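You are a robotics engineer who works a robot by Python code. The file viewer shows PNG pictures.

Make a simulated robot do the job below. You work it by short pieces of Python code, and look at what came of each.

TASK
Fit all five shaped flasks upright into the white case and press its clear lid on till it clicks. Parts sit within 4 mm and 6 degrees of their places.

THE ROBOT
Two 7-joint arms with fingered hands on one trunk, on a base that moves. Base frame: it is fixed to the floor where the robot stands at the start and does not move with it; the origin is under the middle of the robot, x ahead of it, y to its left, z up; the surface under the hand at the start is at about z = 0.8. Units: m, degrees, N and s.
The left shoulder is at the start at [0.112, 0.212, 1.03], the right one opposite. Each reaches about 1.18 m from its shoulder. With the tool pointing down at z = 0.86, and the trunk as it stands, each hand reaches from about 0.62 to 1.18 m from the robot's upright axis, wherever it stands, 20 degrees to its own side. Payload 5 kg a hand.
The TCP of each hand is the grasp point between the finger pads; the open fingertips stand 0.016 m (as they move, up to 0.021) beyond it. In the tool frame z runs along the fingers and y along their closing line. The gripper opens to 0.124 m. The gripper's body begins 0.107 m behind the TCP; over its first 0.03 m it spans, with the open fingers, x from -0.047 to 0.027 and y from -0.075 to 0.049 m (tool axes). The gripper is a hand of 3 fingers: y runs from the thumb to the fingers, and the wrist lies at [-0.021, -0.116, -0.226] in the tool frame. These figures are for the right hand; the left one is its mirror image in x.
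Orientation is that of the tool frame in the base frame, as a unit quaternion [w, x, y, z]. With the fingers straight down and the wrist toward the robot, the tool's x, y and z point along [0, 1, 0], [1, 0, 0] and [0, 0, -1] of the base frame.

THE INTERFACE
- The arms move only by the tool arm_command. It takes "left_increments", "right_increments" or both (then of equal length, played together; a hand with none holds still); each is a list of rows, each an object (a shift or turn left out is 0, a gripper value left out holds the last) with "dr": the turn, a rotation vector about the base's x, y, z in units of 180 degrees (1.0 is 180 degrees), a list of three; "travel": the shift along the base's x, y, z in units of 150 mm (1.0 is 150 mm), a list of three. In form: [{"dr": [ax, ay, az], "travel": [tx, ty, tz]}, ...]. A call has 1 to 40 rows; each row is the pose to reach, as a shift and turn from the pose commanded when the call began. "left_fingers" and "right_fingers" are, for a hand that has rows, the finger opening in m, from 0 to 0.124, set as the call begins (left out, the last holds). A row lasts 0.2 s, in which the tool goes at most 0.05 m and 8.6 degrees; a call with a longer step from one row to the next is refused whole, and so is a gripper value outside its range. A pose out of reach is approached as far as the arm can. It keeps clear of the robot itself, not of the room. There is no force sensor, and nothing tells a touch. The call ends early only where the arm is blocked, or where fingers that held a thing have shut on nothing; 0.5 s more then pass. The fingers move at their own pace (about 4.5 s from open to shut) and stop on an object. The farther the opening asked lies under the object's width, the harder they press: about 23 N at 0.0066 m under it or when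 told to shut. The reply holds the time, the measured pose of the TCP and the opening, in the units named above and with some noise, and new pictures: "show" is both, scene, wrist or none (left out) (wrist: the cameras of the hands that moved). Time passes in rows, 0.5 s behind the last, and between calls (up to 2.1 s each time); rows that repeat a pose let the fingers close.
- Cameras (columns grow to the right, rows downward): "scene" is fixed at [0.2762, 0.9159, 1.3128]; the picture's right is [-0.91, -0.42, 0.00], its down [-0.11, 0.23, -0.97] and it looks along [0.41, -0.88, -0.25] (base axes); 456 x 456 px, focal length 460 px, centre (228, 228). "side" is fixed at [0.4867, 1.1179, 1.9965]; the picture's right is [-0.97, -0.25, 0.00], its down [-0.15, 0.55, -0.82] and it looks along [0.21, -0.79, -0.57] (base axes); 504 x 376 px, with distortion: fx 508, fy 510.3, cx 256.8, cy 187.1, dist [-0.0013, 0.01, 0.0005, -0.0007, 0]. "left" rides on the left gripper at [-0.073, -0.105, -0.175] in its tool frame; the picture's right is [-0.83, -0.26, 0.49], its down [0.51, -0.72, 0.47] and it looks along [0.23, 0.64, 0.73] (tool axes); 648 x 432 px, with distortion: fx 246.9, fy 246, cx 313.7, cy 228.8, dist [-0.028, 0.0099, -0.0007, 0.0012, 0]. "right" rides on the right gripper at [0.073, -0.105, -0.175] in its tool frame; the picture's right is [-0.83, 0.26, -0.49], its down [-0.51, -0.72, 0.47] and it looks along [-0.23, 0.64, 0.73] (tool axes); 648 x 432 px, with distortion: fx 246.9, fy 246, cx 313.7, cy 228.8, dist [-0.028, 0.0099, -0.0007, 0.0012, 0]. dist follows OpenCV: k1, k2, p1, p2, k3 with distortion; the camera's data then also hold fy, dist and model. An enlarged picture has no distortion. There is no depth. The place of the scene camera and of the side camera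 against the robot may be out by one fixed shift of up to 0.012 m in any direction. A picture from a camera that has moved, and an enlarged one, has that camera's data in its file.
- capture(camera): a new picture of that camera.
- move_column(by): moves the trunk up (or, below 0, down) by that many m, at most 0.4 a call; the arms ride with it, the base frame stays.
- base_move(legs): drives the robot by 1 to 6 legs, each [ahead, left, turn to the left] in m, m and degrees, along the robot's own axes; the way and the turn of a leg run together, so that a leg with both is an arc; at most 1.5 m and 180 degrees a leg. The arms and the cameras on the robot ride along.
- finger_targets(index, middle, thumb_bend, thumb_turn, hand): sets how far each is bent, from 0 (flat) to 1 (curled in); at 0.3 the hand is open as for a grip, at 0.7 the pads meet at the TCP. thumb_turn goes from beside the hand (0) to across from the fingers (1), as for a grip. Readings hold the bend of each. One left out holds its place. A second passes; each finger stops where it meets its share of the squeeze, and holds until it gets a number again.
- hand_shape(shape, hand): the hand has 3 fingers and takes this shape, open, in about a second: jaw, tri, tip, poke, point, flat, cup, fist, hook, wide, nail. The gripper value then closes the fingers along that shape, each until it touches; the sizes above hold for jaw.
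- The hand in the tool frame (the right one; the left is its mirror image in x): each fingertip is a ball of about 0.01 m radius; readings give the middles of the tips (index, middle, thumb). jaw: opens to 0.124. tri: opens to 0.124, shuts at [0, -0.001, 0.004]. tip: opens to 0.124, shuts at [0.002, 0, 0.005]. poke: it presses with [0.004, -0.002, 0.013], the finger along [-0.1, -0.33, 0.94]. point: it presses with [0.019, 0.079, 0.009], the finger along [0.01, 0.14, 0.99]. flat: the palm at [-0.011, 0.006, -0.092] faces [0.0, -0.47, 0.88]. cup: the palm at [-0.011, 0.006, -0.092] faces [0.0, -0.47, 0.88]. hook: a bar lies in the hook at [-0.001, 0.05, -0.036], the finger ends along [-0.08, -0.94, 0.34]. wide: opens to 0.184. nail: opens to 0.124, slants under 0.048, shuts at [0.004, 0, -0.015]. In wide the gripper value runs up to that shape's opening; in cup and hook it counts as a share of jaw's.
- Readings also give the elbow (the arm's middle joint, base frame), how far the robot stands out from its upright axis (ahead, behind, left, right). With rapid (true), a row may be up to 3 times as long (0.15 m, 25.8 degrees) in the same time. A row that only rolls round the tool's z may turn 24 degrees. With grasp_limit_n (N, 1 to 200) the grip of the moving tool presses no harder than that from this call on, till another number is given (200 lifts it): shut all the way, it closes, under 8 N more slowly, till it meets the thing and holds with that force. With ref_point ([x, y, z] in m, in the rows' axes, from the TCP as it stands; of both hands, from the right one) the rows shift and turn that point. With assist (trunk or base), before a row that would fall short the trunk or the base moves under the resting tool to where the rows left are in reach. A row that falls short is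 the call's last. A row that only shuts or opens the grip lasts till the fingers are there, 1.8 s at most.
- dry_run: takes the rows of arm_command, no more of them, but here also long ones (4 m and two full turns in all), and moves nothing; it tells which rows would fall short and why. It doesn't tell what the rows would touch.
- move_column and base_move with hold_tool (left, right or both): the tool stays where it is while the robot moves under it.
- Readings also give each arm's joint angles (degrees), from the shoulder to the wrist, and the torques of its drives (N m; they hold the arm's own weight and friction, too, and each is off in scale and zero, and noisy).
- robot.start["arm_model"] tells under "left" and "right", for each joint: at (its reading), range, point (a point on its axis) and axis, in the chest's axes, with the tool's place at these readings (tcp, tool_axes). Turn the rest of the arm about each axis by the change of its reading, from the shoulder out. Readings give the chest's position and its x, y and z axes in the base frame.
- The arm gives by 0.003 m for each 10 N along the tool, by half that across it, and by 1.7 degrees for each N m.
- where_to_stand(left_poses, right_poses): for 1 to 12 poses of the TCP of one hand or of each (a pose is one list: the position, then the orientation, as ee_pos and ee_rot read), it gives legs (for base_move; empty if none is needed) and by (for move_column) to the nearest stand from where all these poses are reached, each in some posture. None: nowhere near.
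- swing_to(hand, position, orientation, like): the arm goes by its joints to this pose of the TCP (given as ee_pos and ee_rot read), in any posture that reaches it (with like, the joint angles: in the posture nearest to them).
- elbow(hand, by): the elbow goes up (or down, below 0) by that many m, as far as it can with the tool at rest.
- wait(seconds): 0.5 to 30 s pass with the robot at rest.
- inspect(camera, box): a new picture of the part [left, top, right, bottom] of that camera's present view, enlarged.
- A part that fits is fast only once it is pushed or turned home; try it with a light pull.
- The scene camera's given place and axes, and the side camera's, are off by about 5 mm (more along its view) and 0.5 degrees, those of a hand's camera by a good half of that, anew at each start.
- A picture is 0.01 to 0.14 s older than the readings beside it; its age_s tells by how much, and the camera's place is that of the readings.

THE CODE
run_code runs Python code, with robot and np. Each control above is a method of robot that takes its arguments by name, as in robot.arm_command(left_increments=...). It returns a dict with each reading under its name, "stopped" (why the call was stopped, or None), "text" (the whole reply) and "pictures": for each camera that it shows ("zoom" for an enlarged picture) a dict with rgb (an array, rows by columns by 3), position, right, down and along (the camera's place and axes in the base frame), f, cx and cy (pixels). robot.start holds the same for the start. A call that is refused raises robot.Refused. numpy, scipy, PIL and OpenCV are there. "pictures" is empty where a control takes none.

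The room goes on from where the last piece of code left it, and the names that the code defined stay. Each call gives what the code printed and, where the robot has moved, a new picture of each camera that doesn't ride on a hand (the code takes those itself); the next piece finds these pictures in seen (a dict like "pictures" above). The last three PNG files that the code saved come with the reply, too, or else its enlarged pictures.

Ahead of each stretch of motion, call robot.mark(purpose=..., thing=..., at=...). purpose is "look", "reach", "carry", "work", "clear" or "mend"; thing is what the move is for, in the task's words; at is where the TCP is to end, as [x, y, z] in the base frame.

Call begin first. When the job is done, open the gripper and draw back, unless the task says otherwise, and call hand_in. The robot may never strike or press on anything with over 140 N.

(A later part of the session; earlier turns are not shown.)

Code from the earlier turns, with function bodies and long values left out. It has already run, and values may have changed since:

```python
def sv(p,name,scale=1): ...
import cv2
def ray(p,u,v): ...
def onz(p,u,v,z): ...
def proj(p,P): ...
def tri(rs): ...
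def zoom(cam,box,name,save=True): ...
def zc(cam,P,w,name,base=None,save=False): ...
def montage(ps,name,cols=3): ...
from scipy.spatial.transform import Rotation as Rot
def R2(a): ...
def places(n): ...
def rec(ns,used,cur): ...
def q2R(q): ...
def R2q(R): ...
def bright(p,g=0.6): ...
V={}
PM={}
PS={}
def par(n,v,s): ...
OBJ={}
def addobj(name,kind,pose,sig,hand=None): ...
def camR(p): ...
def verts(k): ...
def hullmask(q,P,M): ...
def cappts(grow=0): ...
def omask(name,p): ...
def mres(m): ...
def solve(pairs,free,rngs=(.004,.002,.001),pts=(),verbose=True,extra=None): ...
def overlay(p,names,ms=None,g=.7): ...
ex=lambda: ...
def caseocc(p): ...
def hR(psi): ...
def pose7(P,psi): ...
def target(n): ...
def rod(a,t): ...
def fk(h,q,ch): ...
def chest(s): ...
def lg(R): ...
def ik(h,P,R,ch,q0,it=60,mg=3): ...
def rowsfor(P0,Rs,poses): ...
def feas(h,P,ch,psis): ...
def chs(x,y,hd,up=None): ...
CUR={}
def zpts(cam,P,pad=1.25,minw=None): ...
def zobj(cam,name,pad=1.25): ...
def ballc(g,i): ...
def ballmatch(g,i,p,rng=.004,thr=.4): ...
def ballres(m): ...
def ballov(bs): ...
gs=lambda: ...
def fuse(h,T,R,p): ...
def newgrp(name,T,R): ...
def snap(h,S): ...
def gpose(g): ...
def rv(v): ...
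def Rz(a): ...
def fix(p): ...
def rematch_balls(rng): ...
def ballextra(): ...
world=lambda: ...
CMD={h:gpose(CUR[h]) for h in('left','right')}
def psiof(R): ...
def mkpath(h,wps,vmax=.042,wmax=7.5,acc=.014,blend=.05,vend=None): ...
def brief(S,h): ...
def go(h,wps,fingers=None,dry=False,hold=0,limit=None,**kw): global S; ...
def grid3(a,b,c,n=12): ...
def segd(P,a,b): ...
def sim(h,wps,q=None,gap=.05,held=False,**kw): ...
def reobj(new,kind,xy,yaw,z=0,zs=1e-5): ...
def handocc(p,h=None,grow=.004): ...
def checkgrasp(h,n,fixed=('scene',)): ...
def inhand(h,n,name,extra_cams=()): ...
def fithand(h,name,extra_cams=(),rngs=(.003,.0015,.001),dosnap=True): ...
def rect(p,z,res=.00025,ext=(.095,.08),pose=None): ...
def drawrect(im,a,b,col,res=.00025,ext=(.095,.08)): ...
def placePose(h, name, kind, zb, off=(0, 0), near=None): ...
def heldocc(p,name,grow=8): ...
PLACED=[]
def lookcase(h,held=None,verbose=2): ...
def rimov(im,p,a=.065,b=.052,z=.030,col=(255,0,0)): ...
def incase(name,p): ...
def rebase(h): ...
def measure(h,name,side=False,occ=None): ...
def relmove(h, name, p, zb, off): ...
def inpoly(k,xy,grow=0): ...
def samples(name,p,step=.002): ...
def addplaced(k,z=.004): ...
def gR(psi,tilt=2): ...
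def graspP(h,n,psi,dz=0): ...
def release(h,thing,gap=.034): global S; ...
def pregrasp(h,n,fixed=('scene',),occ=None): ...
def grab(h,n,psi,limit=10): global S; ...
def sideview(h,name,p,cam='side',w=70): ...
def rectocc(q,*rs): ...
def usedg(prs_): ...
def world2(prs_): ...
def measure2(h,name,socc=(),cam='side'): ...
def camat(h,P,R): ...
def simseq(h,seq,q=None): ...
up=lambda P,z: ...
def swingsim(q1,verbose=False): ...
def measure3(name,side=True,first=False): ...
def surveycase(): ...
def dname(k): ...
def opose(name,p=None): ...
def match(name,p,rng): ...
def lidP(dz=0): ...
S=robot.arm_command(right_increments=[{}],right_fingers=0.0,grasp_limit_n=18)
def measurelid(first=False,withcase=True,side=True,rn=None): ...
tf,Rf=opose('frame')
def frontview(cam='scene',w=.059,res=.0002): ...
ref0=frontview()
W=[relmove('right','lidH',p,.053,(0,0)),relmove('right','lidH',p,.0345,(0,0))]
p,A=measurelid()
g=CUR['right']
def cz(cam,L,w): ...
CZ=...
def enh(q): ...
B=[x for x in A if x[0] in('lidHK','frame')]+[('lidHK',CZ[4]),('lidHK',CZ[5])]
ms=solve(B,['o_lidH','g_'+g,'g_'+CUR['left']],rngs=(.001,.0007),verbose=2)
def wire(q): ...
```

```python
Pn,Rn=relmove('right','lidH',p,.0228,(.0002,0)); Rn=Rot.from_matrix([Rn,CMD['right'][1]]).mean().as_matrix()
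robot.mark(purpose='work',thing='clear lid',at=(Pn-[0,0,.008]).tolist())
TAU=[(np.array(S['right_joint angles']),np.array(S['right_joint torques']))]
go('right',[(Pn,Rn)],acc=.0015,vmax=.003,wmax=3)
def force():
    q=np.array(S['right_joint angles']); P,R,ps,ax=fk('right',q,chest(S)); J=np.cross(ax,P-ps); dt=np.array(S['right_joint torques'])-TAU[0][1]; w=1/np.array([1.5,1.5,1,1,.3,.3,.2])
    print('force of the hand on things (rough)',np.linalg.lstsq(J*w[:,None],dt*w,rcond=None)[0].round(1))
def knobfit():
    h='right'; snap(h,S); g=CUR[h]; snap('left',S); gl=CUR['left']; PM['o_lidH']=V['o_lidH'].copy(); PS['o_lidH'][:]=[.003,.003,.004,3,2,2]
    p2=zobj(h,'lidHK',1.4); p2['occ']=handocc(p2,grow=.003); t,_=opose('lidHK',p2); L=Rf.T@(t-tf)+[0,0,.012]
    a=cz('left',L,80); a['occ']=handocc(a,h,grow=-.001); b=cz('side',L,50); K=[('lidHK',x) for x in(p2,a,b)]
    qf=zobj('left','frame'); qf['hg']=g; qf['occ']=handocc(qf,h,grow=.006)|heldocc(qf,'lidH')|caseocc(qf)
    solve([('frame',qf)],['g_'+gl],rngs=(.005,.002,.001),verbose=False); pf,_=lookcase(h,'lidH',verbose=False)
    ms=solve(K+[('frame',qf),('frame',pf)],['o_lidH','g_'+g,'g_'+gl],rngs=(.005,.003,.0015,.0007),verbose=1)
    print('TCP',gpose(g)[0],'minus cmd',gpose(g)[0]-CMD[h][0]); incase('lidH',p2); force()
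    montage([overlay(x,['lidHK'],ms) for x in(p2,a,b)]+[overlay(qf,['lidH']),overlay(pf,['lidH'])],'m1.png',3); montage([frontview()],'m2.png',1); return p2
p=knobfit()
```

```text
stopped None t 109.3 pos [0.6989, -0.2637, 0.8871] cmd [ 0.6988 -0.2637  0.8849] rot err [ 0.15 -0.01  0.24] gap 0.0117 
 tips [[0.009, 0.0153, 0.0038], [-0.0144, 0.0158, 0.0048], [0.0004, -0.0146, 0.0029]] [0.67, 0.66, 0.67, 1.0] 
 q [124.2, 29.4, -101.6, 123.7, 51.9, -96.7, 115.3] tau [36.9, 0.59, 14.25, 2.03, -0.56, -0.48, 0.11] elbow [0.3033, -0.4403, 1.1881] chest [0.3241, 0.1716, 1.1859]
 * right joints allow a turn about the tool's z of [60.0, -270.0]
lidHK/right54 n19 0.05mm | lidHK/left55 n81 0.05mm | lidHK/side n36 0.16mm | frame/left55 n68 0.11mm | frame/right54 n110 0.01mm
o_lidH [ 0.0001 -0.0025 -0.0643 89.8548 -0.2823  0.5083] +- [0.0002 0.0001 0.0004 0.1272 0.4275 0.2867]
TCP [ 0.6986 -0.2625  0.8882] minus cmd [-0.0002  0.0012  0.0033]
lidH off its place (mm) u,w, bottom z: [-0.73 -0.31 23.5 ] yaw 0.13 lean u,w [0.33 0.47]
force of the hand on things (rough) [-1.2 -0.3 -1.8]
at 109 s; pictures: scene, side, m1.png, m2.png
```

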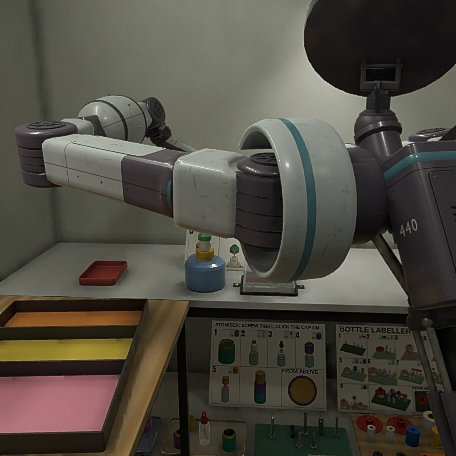

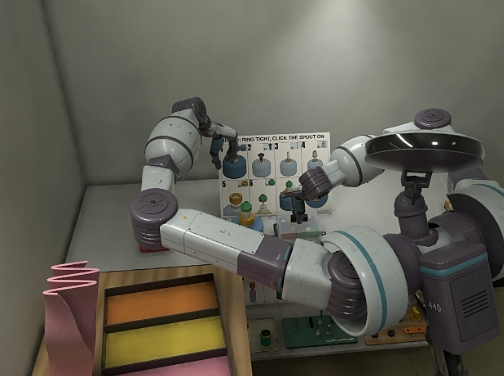

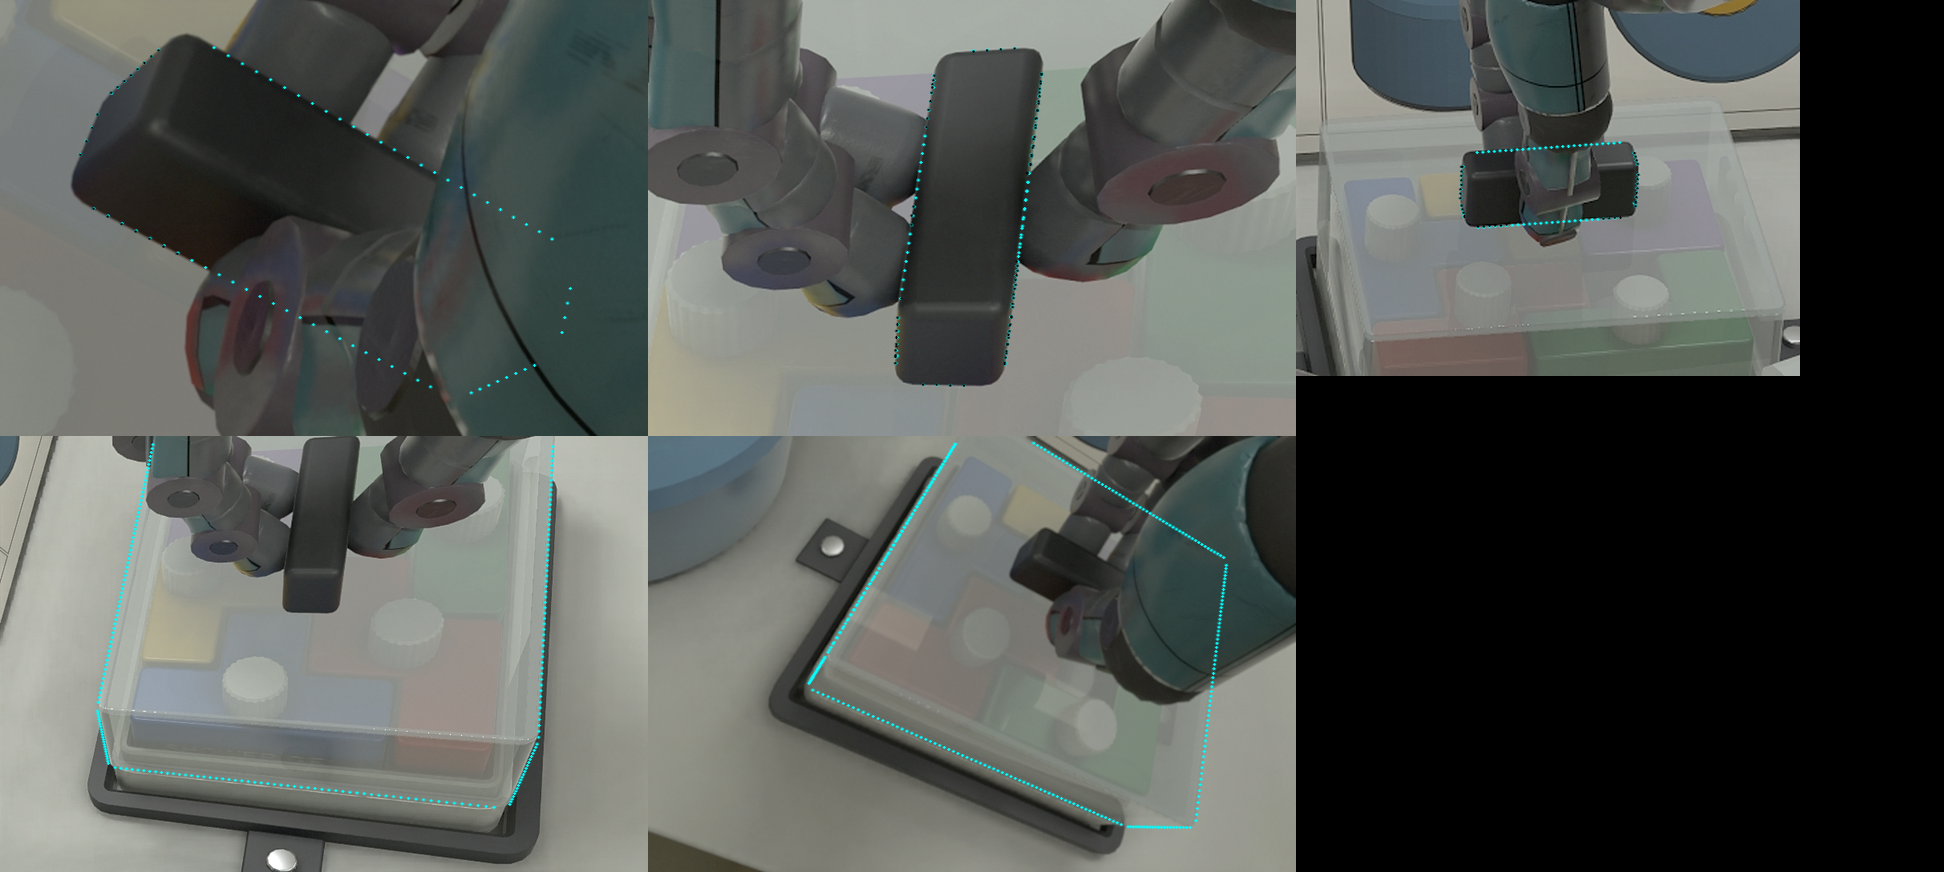

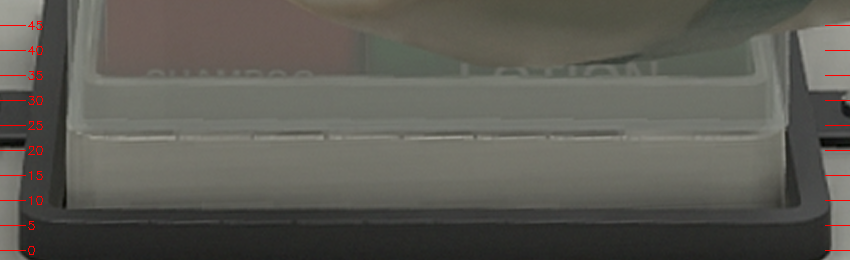

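```python
Pseat=CMD['right'][0].copy()
go('right',[(Pseat-[0,0,.010],CMD['right'][1])],acc=.001,vmax=.002,limit=25)
p=knobfit()
```

```text
stopped None t 110.8 pos [0.6997, -0.2621, 0.8848] cmd [ 0.6988 -0.2637  0.8749] rot err [-0.15 -0.3   0.01] gap 0.0128 
 tips [[0.0081, 0.0153, 0.0046], [-0.015, 0.0163, 0.0034], [0.0004, -0.0146, 0.0029]] [0.67, 0.67, 0.66, 1.0] 
 q [123.8, 29.3, -101.7, 123.7, 51.0, -97.0, 115.8] tau [27.48, -0.8, 7.23, 1.71, 1.08, 0.34, -0.01] elbow [0.3101, -0.4428, 1.1846] chest [0.3245, 0.1744, 1.1866]
 * right joints allow a turn about the tool's z of [60.0, -270.0]
lidHK/right56 n18 0.03mm | lidHK/left57 n79 0.08mm | lidHK/side n34 0.09mm | frame/left57 n121 0.10mm | frame/right56 n108 0.12mm
o_lidH [ 0.0001 -0.0026 -0.0627 90.0625 -0.5146  0.9252] +- [0.0002 0.0001 0.0005 0.1249 0.4599 0.3113]
TCP [ 0.6991 -0.2621  0.8854] minus cmd [0.0003 0.0015 0.0106]
lidH off its place (mm) u,w, bottom z: [-0.22 -0.14 22.22] yaw 0.07 lean u,w [0.37 0.46]
force of the hand on things (rough) [  0.5  -0.2 -18.4]
at 111 s; pictures: scene, side, m1.png, m2.png
```

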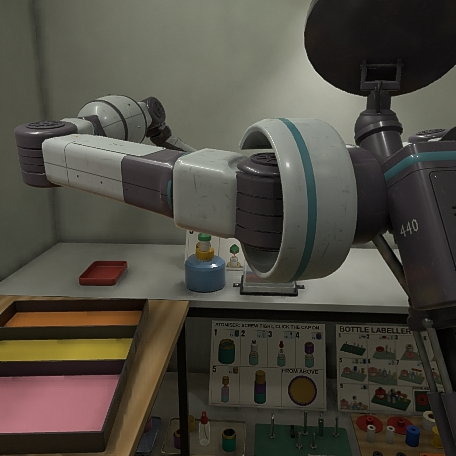

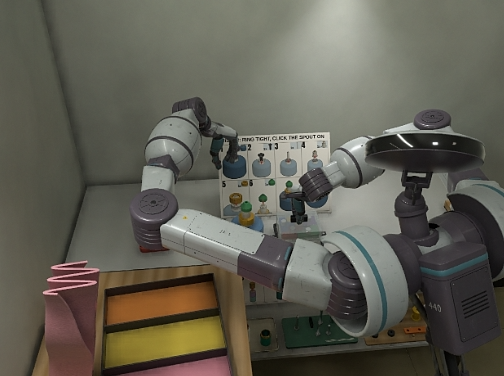

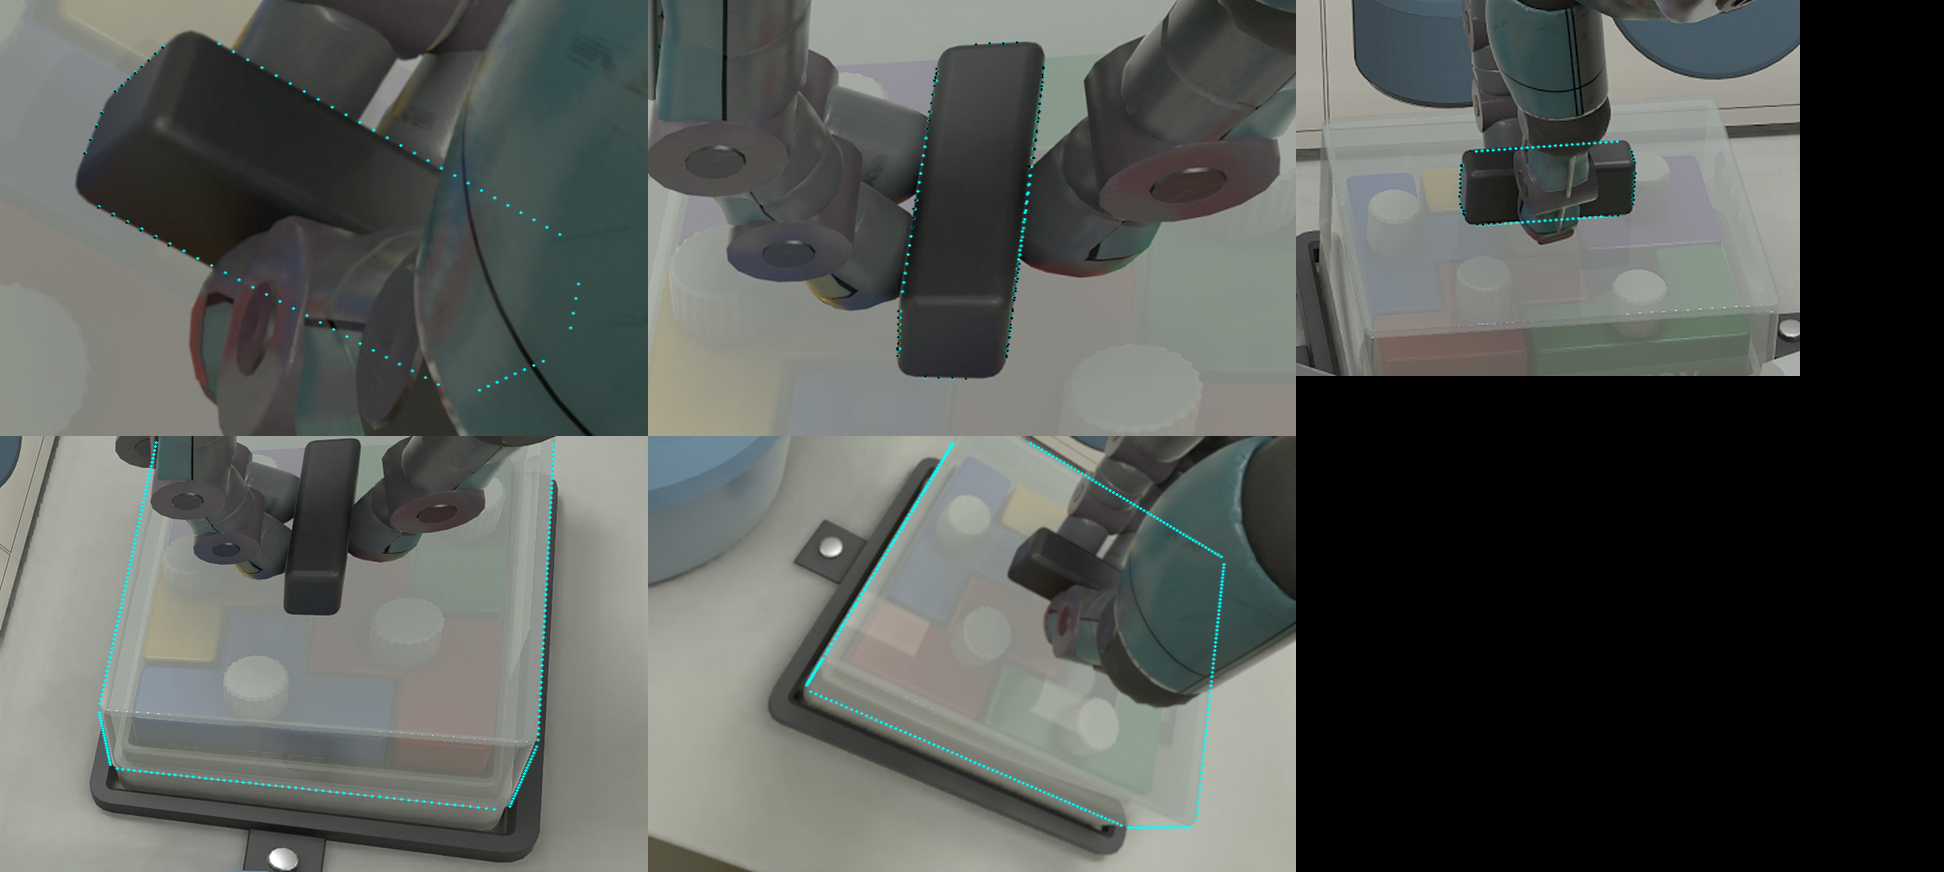

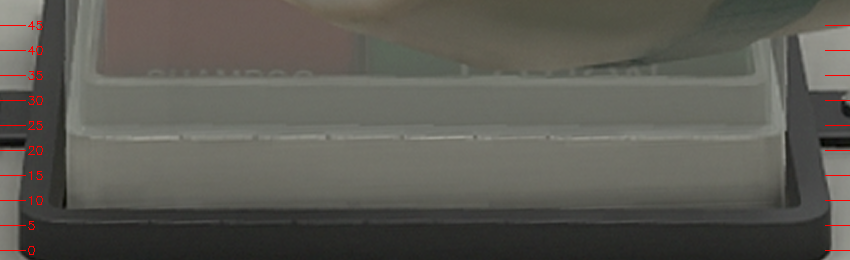

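```python
go('right',[(Pseat-[0,0,.017],CMD['right'][1])],acc=.001,vmax=.002)
p=knobfit()
```

```text
stopped None t 111.9 pos [0.6998, -0.262, 0.8843] cmd [ 0.6988 -0.2637  0.8679] rot err [-0.33 -0.57  0.01] gap 0.0133 
 tips [[0.0073, 0.0152, 0.0045], [-0.015, 0.0163, 0.0034], [0.0004, -0.0146, 0.0029]] [0.67, 0.67, 0.66, 1.0] 
 q [123.5, 29.3, -101.6, 123.6, 50.6, -97.0, 115.8] tau [20.25, -1.4, 2.78, 2.16, 2.25, 1.12, -0.13] elbow [0.3071, -0.442, 1.1805] chest [0.3235, 0.1743, 1.1867]
 * right joints allow a turn about the tool's z of [60.0, -270.0]
lidHK/right58 n18 0.05mm | lidHK/left59 n81 0.09mm | lidHK/side n33 0.16mm | frame/left59 n120 0.10mm | frame/right58 n108 0.12mm
o_lidH [ 0.0003 -0.0028 -0.0627 90.0941 -0.5544  1.0364] +- [0.0002 0.0001 0.0004 0.1258 0.4452 0.3157]
TCP [ 0.6992 -0.2619  0.8855] minus cmd [0.0004 0.0018 0.0177]
lidH off its place (mm) u,w, bottom z: [-0.18 -0.25 22.34] yaw 0.10 lean u,w [0.25 0.58]
force of the hand on things (rough) [  1.7   0.7 -29.6]
at 112 s; pictures: scene, side, m1.png, m2.png
```

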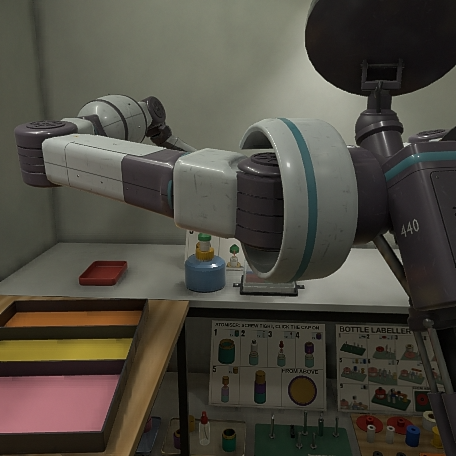

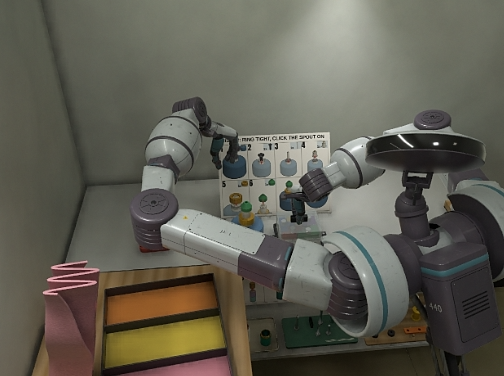

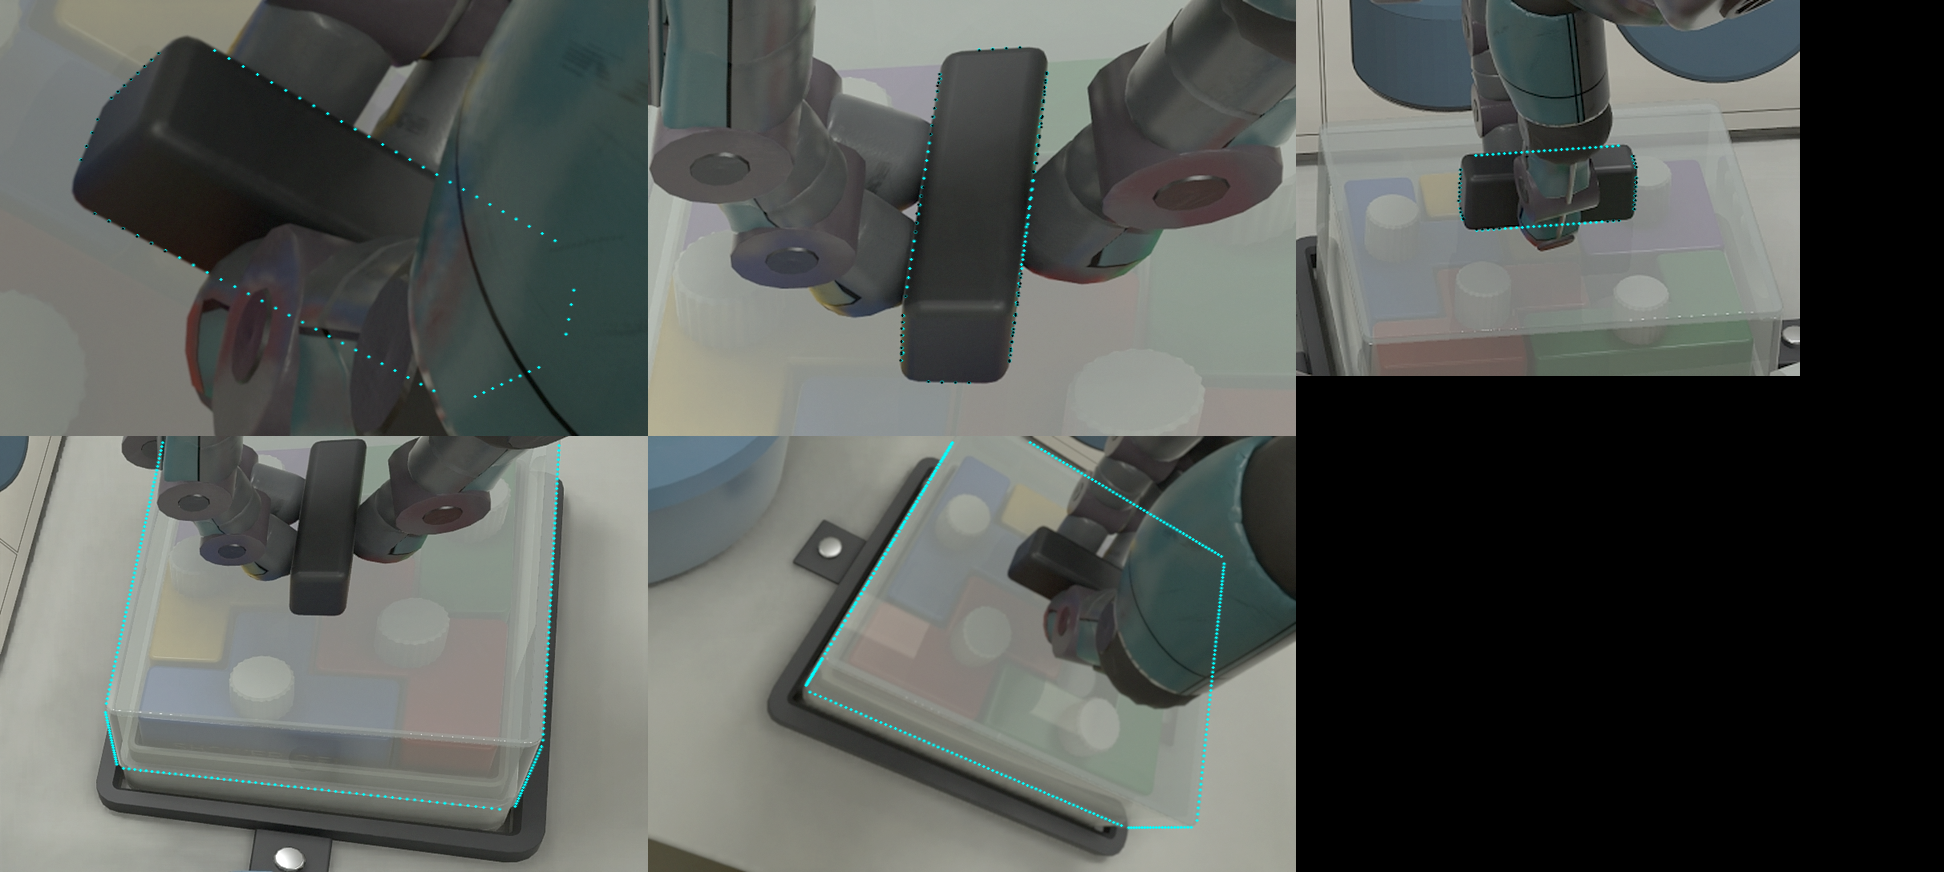

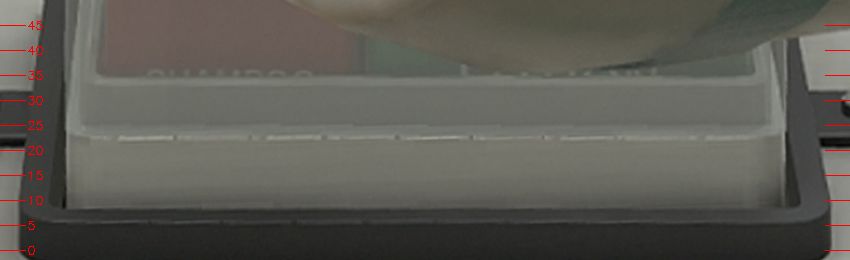

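```python
refP=frontview()
robot.mark(purpose='work',thing='clear lid',at=(Pseat+[0,0,.0032]).tolist())
go('right',[(Pseat+[0,0,.0032],CMD['right'][1])],acc=.0015,vmax=.004)
p=knobfit(); montage([refP,frontview()],'m2.png',1)
```

```text
stopped None t 113.7 pos [0.6985, -0.2632, 0.8878] cmd [ 0.6988 -0.2637  0.8881] rot err [ 0.01  0.08 -0.1 ] gap 0.0124 
 tips [[0.0087, 0.015, 0.0052], [-0.015, 0.0159, 0.0053], [0.0004, -0.0146, 0.0029]] [0.66, 0.66, 0.66, 1.0] 
 q [124.3, 29.4, -101.6, 123.9, 51.8, -97.0, 115.6] tau [40.92, -0.03, 18.31, 2.33, -1.46, -0.48, 0.19] elbow [0.3023, -0.4404, 1.1885] chest [0.3255, 0.1717, 1.1864]
 * right joints allow a turn about the tool's z of [60.0, -270.0]
lidHK/right60 n19 0.06mm | lidHK/left61 n61 0.05mm | lidHK/side n36 0.11mm | frame/left61 n122 0.10mm | frame/right60 n110 0.12mm
o_lidH [ 0.0003 -0.0026 -0.0644 89.9908 -0.0012  2.1765] +- [0.0002 0.0001 0.0004 0.1335 0.4131 0.356 ]
TCP [ 0.6982 -0.2628  0.8889] minus cmd [-0.0005  0.0009  0.0008]
lidH off its place (mm) u,w, bottom z: [-1.03  0.93 23.99] yaw -0.01 lean u,w [ 0.06 -1.1 ]
force of the hand on things (rough) [-0.6  0.8  6.2]
at 114 s; pictures: scene, side, m1.png, m2.png
```

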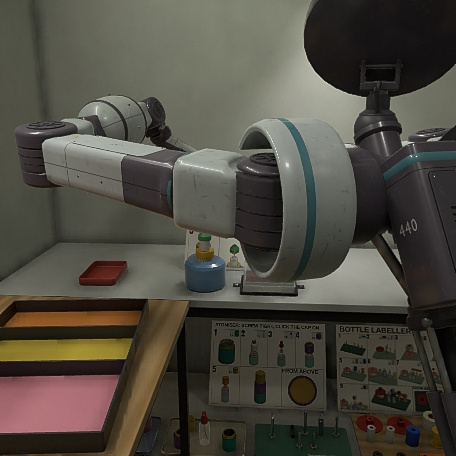

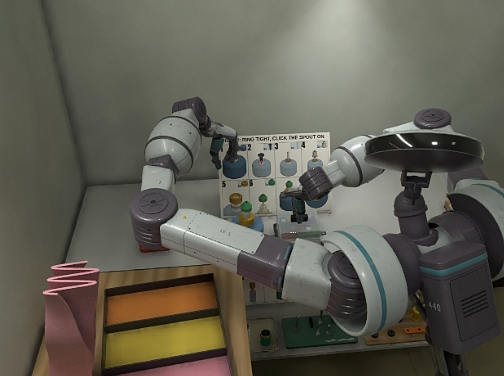

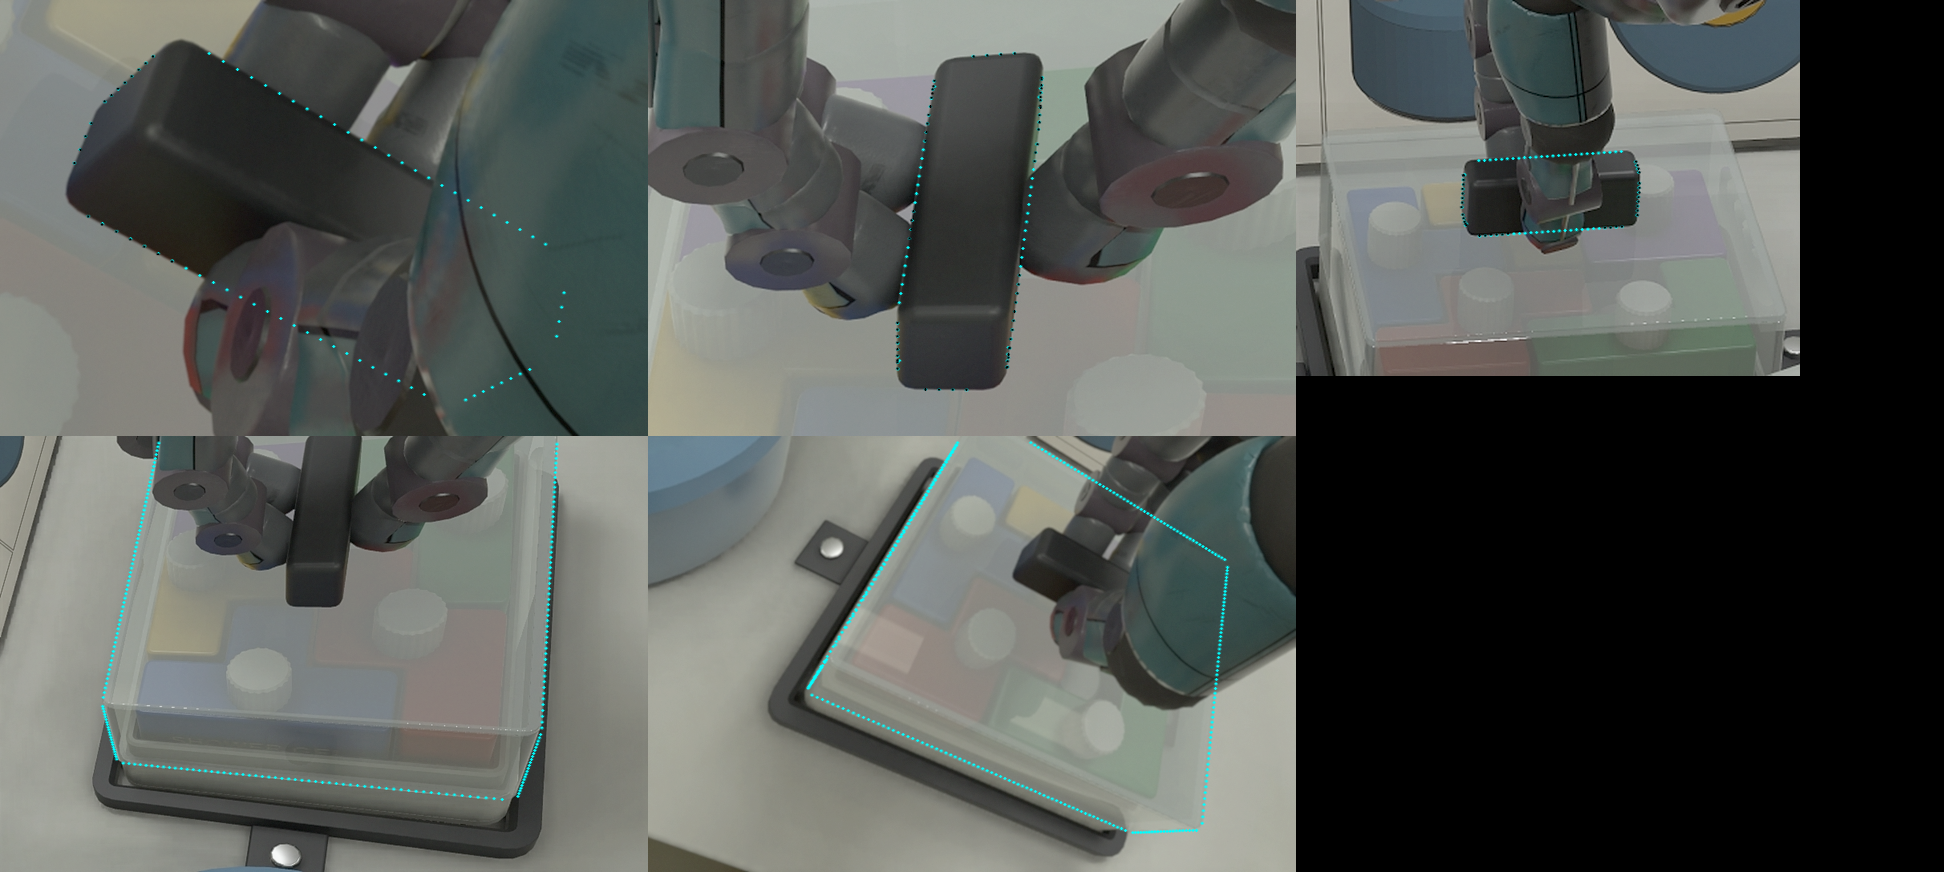

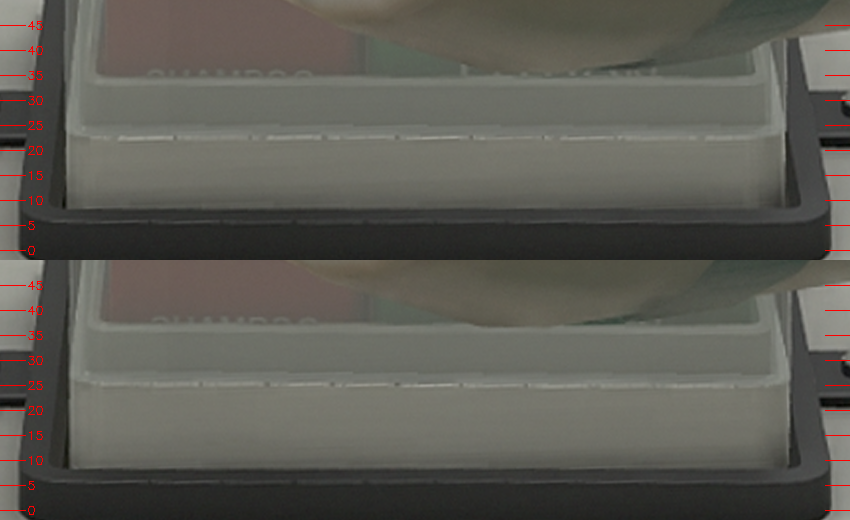

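```python
robot.mark(purpose='work',thing='clear lid',at=(Pseat+[0,0,-.0035]).tolist())
go('right',[(Pseat+[.0003,0,-.0035],CMD['right'][1])],acc=.001,vmax=.003)
release('right','clear lid',.045)
P0=CMD['right'][0]; Pe=P0+[-.04,-.01,.16]
robot.mark(purpose='clear',thing='clear lid',at=Pe.tolist())
go('right',[(P0+[0,0,.09],CMD['right'][1]),(Pe,CMD['right'][1])],blend=.04)
snap('right',S); snap('left',S)
addobj('lidF','lid',[*V['o_frame'][:2],.022,V['o_frame'][3],0,0],[.003,.003,.003,3,2,2]); OBJ['lidFK']=dict(kind='knob',hand=None,parent='lidF')
K=[];F_=[]
for c in('left','right','side'):
    q=zobj(c,'lidFK',1.3)
    if c=='right': q['occ']=handocc(q)
    K.append(('lidFK',q))
    q=zpts(c,np.array([[x,y,z] for x in(-.085,.085) for y in(-.07,.07) for z in(0,.07)])@Rf.T+tf,1.0); q['occ']=heldocc(q,'lidF')|caseocc(q)
    if c=='right': q['occ']|=handocc(q,grow=.008)
    F_.append(('frame',q))
ms=solve(K+F_[:2],['o_lidF','g_'+CUR['left'],'g_'+CUR['right']],rngs=(.005,.003,.001)); incase('lidF',q)
montage([overlay(q,PLACED) for _,q in F_]+[bright(q,.8) for _,q in F_],'m1.png'); montage([refP,frontview()],'m2.png',1)
```

```text
stopped None t 114.7 pos [0.6973, -0.2629, 0.8872] cmd [ 0.6991 -0.2637  0.8814] rot err [-0.17 -0.19  0.01] gap 0.0124 
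 tips [[0.0087, 0.015, 0.0052], [-0.0153, 0.0157, 0.0044], [0.0004, -0.0146, 0.0029]] [0.67, 0.67, 0.66, 1.0] 
 q [124.0, 29.3, -101.7, 123.8, 51.3, -97.0, 115.7] tau [35.04, -0.57, 13.79, 1.89, -0.65, -0.15, 0.04] elbow [0.3052, -0.4402, 1.188] chest [0.3255, 0.1714, 1.1853]
 * right joints allow a turn about the tool's z of [60.0, -270.0]
stopped None t 116.6 pos [0.6994, -0.2622, 0.8857] cmd [ 0.6991 -0.2637  0.8814] rot err [ 0.19 -0.24  0.01] gap 0.0507 
 tips [[0.0075, 0.0316, 0.0049], [-0.0154, 0.0315, 0.0055], [0.0, -0.0396, 0.0031]] [0.56, 0.56, 0.53, 1.0] 
 q [123.8, 29.4, -101.5, 123.6, 51.5, -96.8, 115.5] tau [35.42, 0.58, 13.29, 2.44, -0.34, -0.26, -0.03] elbow [0.3033, -0.441, 1.1854] chest [0.3256, 0.1714, 1.1852]
 * right joints allow a turn about the tool's z of [60.0, -270.0]
stopped None t 118.5 pos [0.661, -0.2731, 1.0428] cmd [ 0.6591 -0.2737  1.0414] rot err [ 0.08 -0.26  0.24] gap 0.0454 
 tips [[0.0075, 0.0316, 0.0049], [-0.0154, 0.0315, 0.0055], [-0.0003, -0.0339, 0.0037]] [0.56, 0.56, 0.55, 1.0] 
 q [135.0, 35.0, -91.4, 127.7, 66.8, -102.4, 109.0] tau [35.16, -1.4, 14.41, -2.05, -0.75, -0.25, 0.11] elbow [0.2519, -0.4441, 1.2687] chest [0.3258, 0.1712, 1.1853]
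 * right joints allow a turn about the tool's z of [70.0, -270.0]
lidFK/left63 n113 0.09mm | lidFK/right62 n87 0.06mm | lidFK/side n79 0.15mm | frame/left63 n120 0.12mm | frame/right62 n110 0.15mm
o_lidF [ 0.696  -0.2641  0.0228 20.4042 -0.3828  0.06  ] +- [0.0003 0.0002 0.0002 0.1008 0.2288 0.3268]
lidF off its place (mm) u,w, bottom z: [-0.91 -0.23 22.76] yaw -0.02 lean u,w [0.19 0.34]
at 119 s; pictures: scene, side, m1.png, m2.png
```

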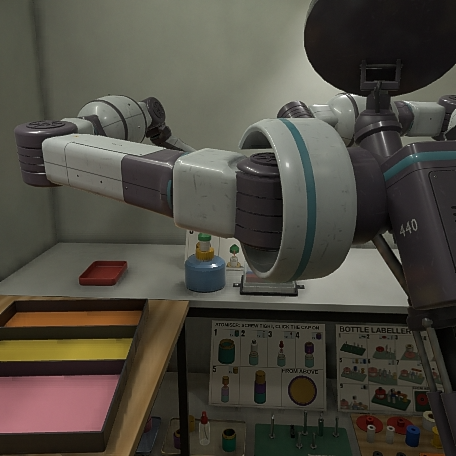

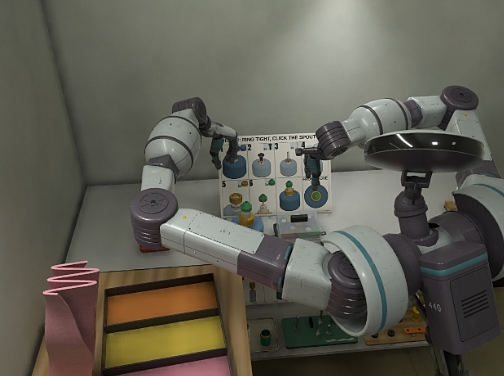

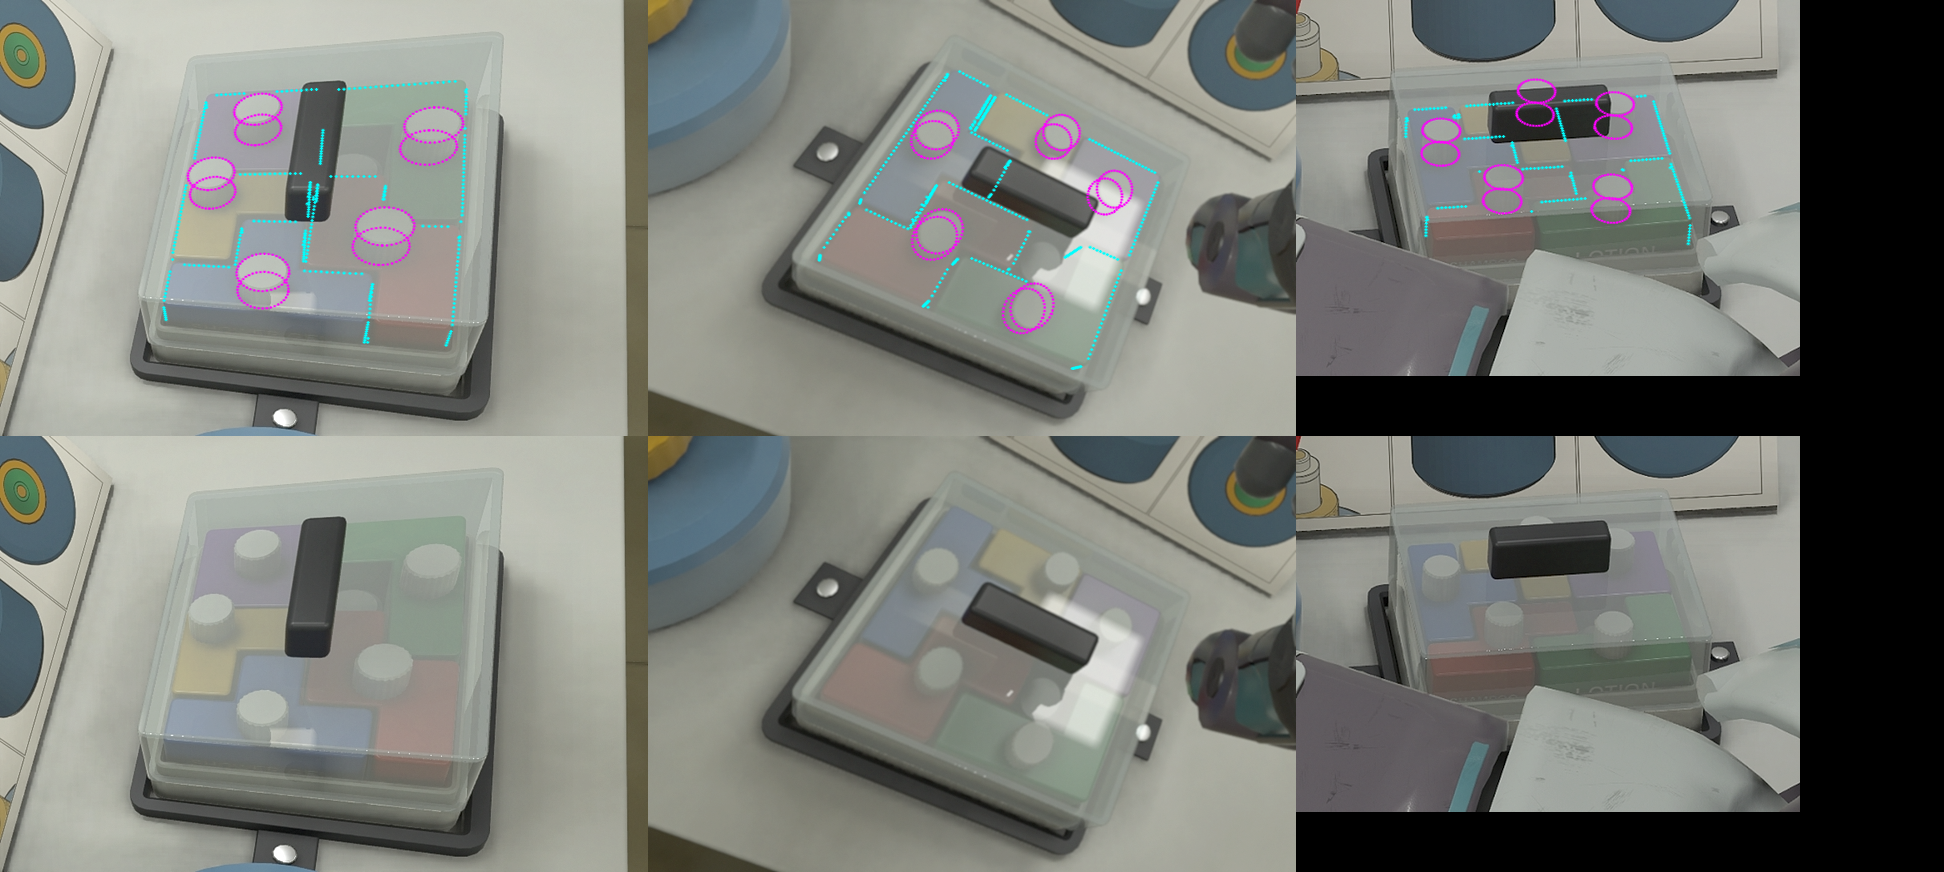

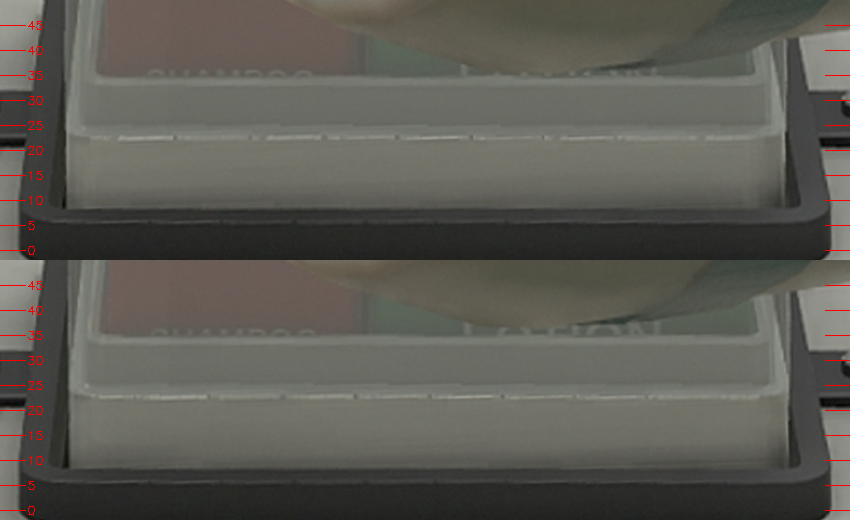

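Request:
hand_in()

```text
Handed in.
```

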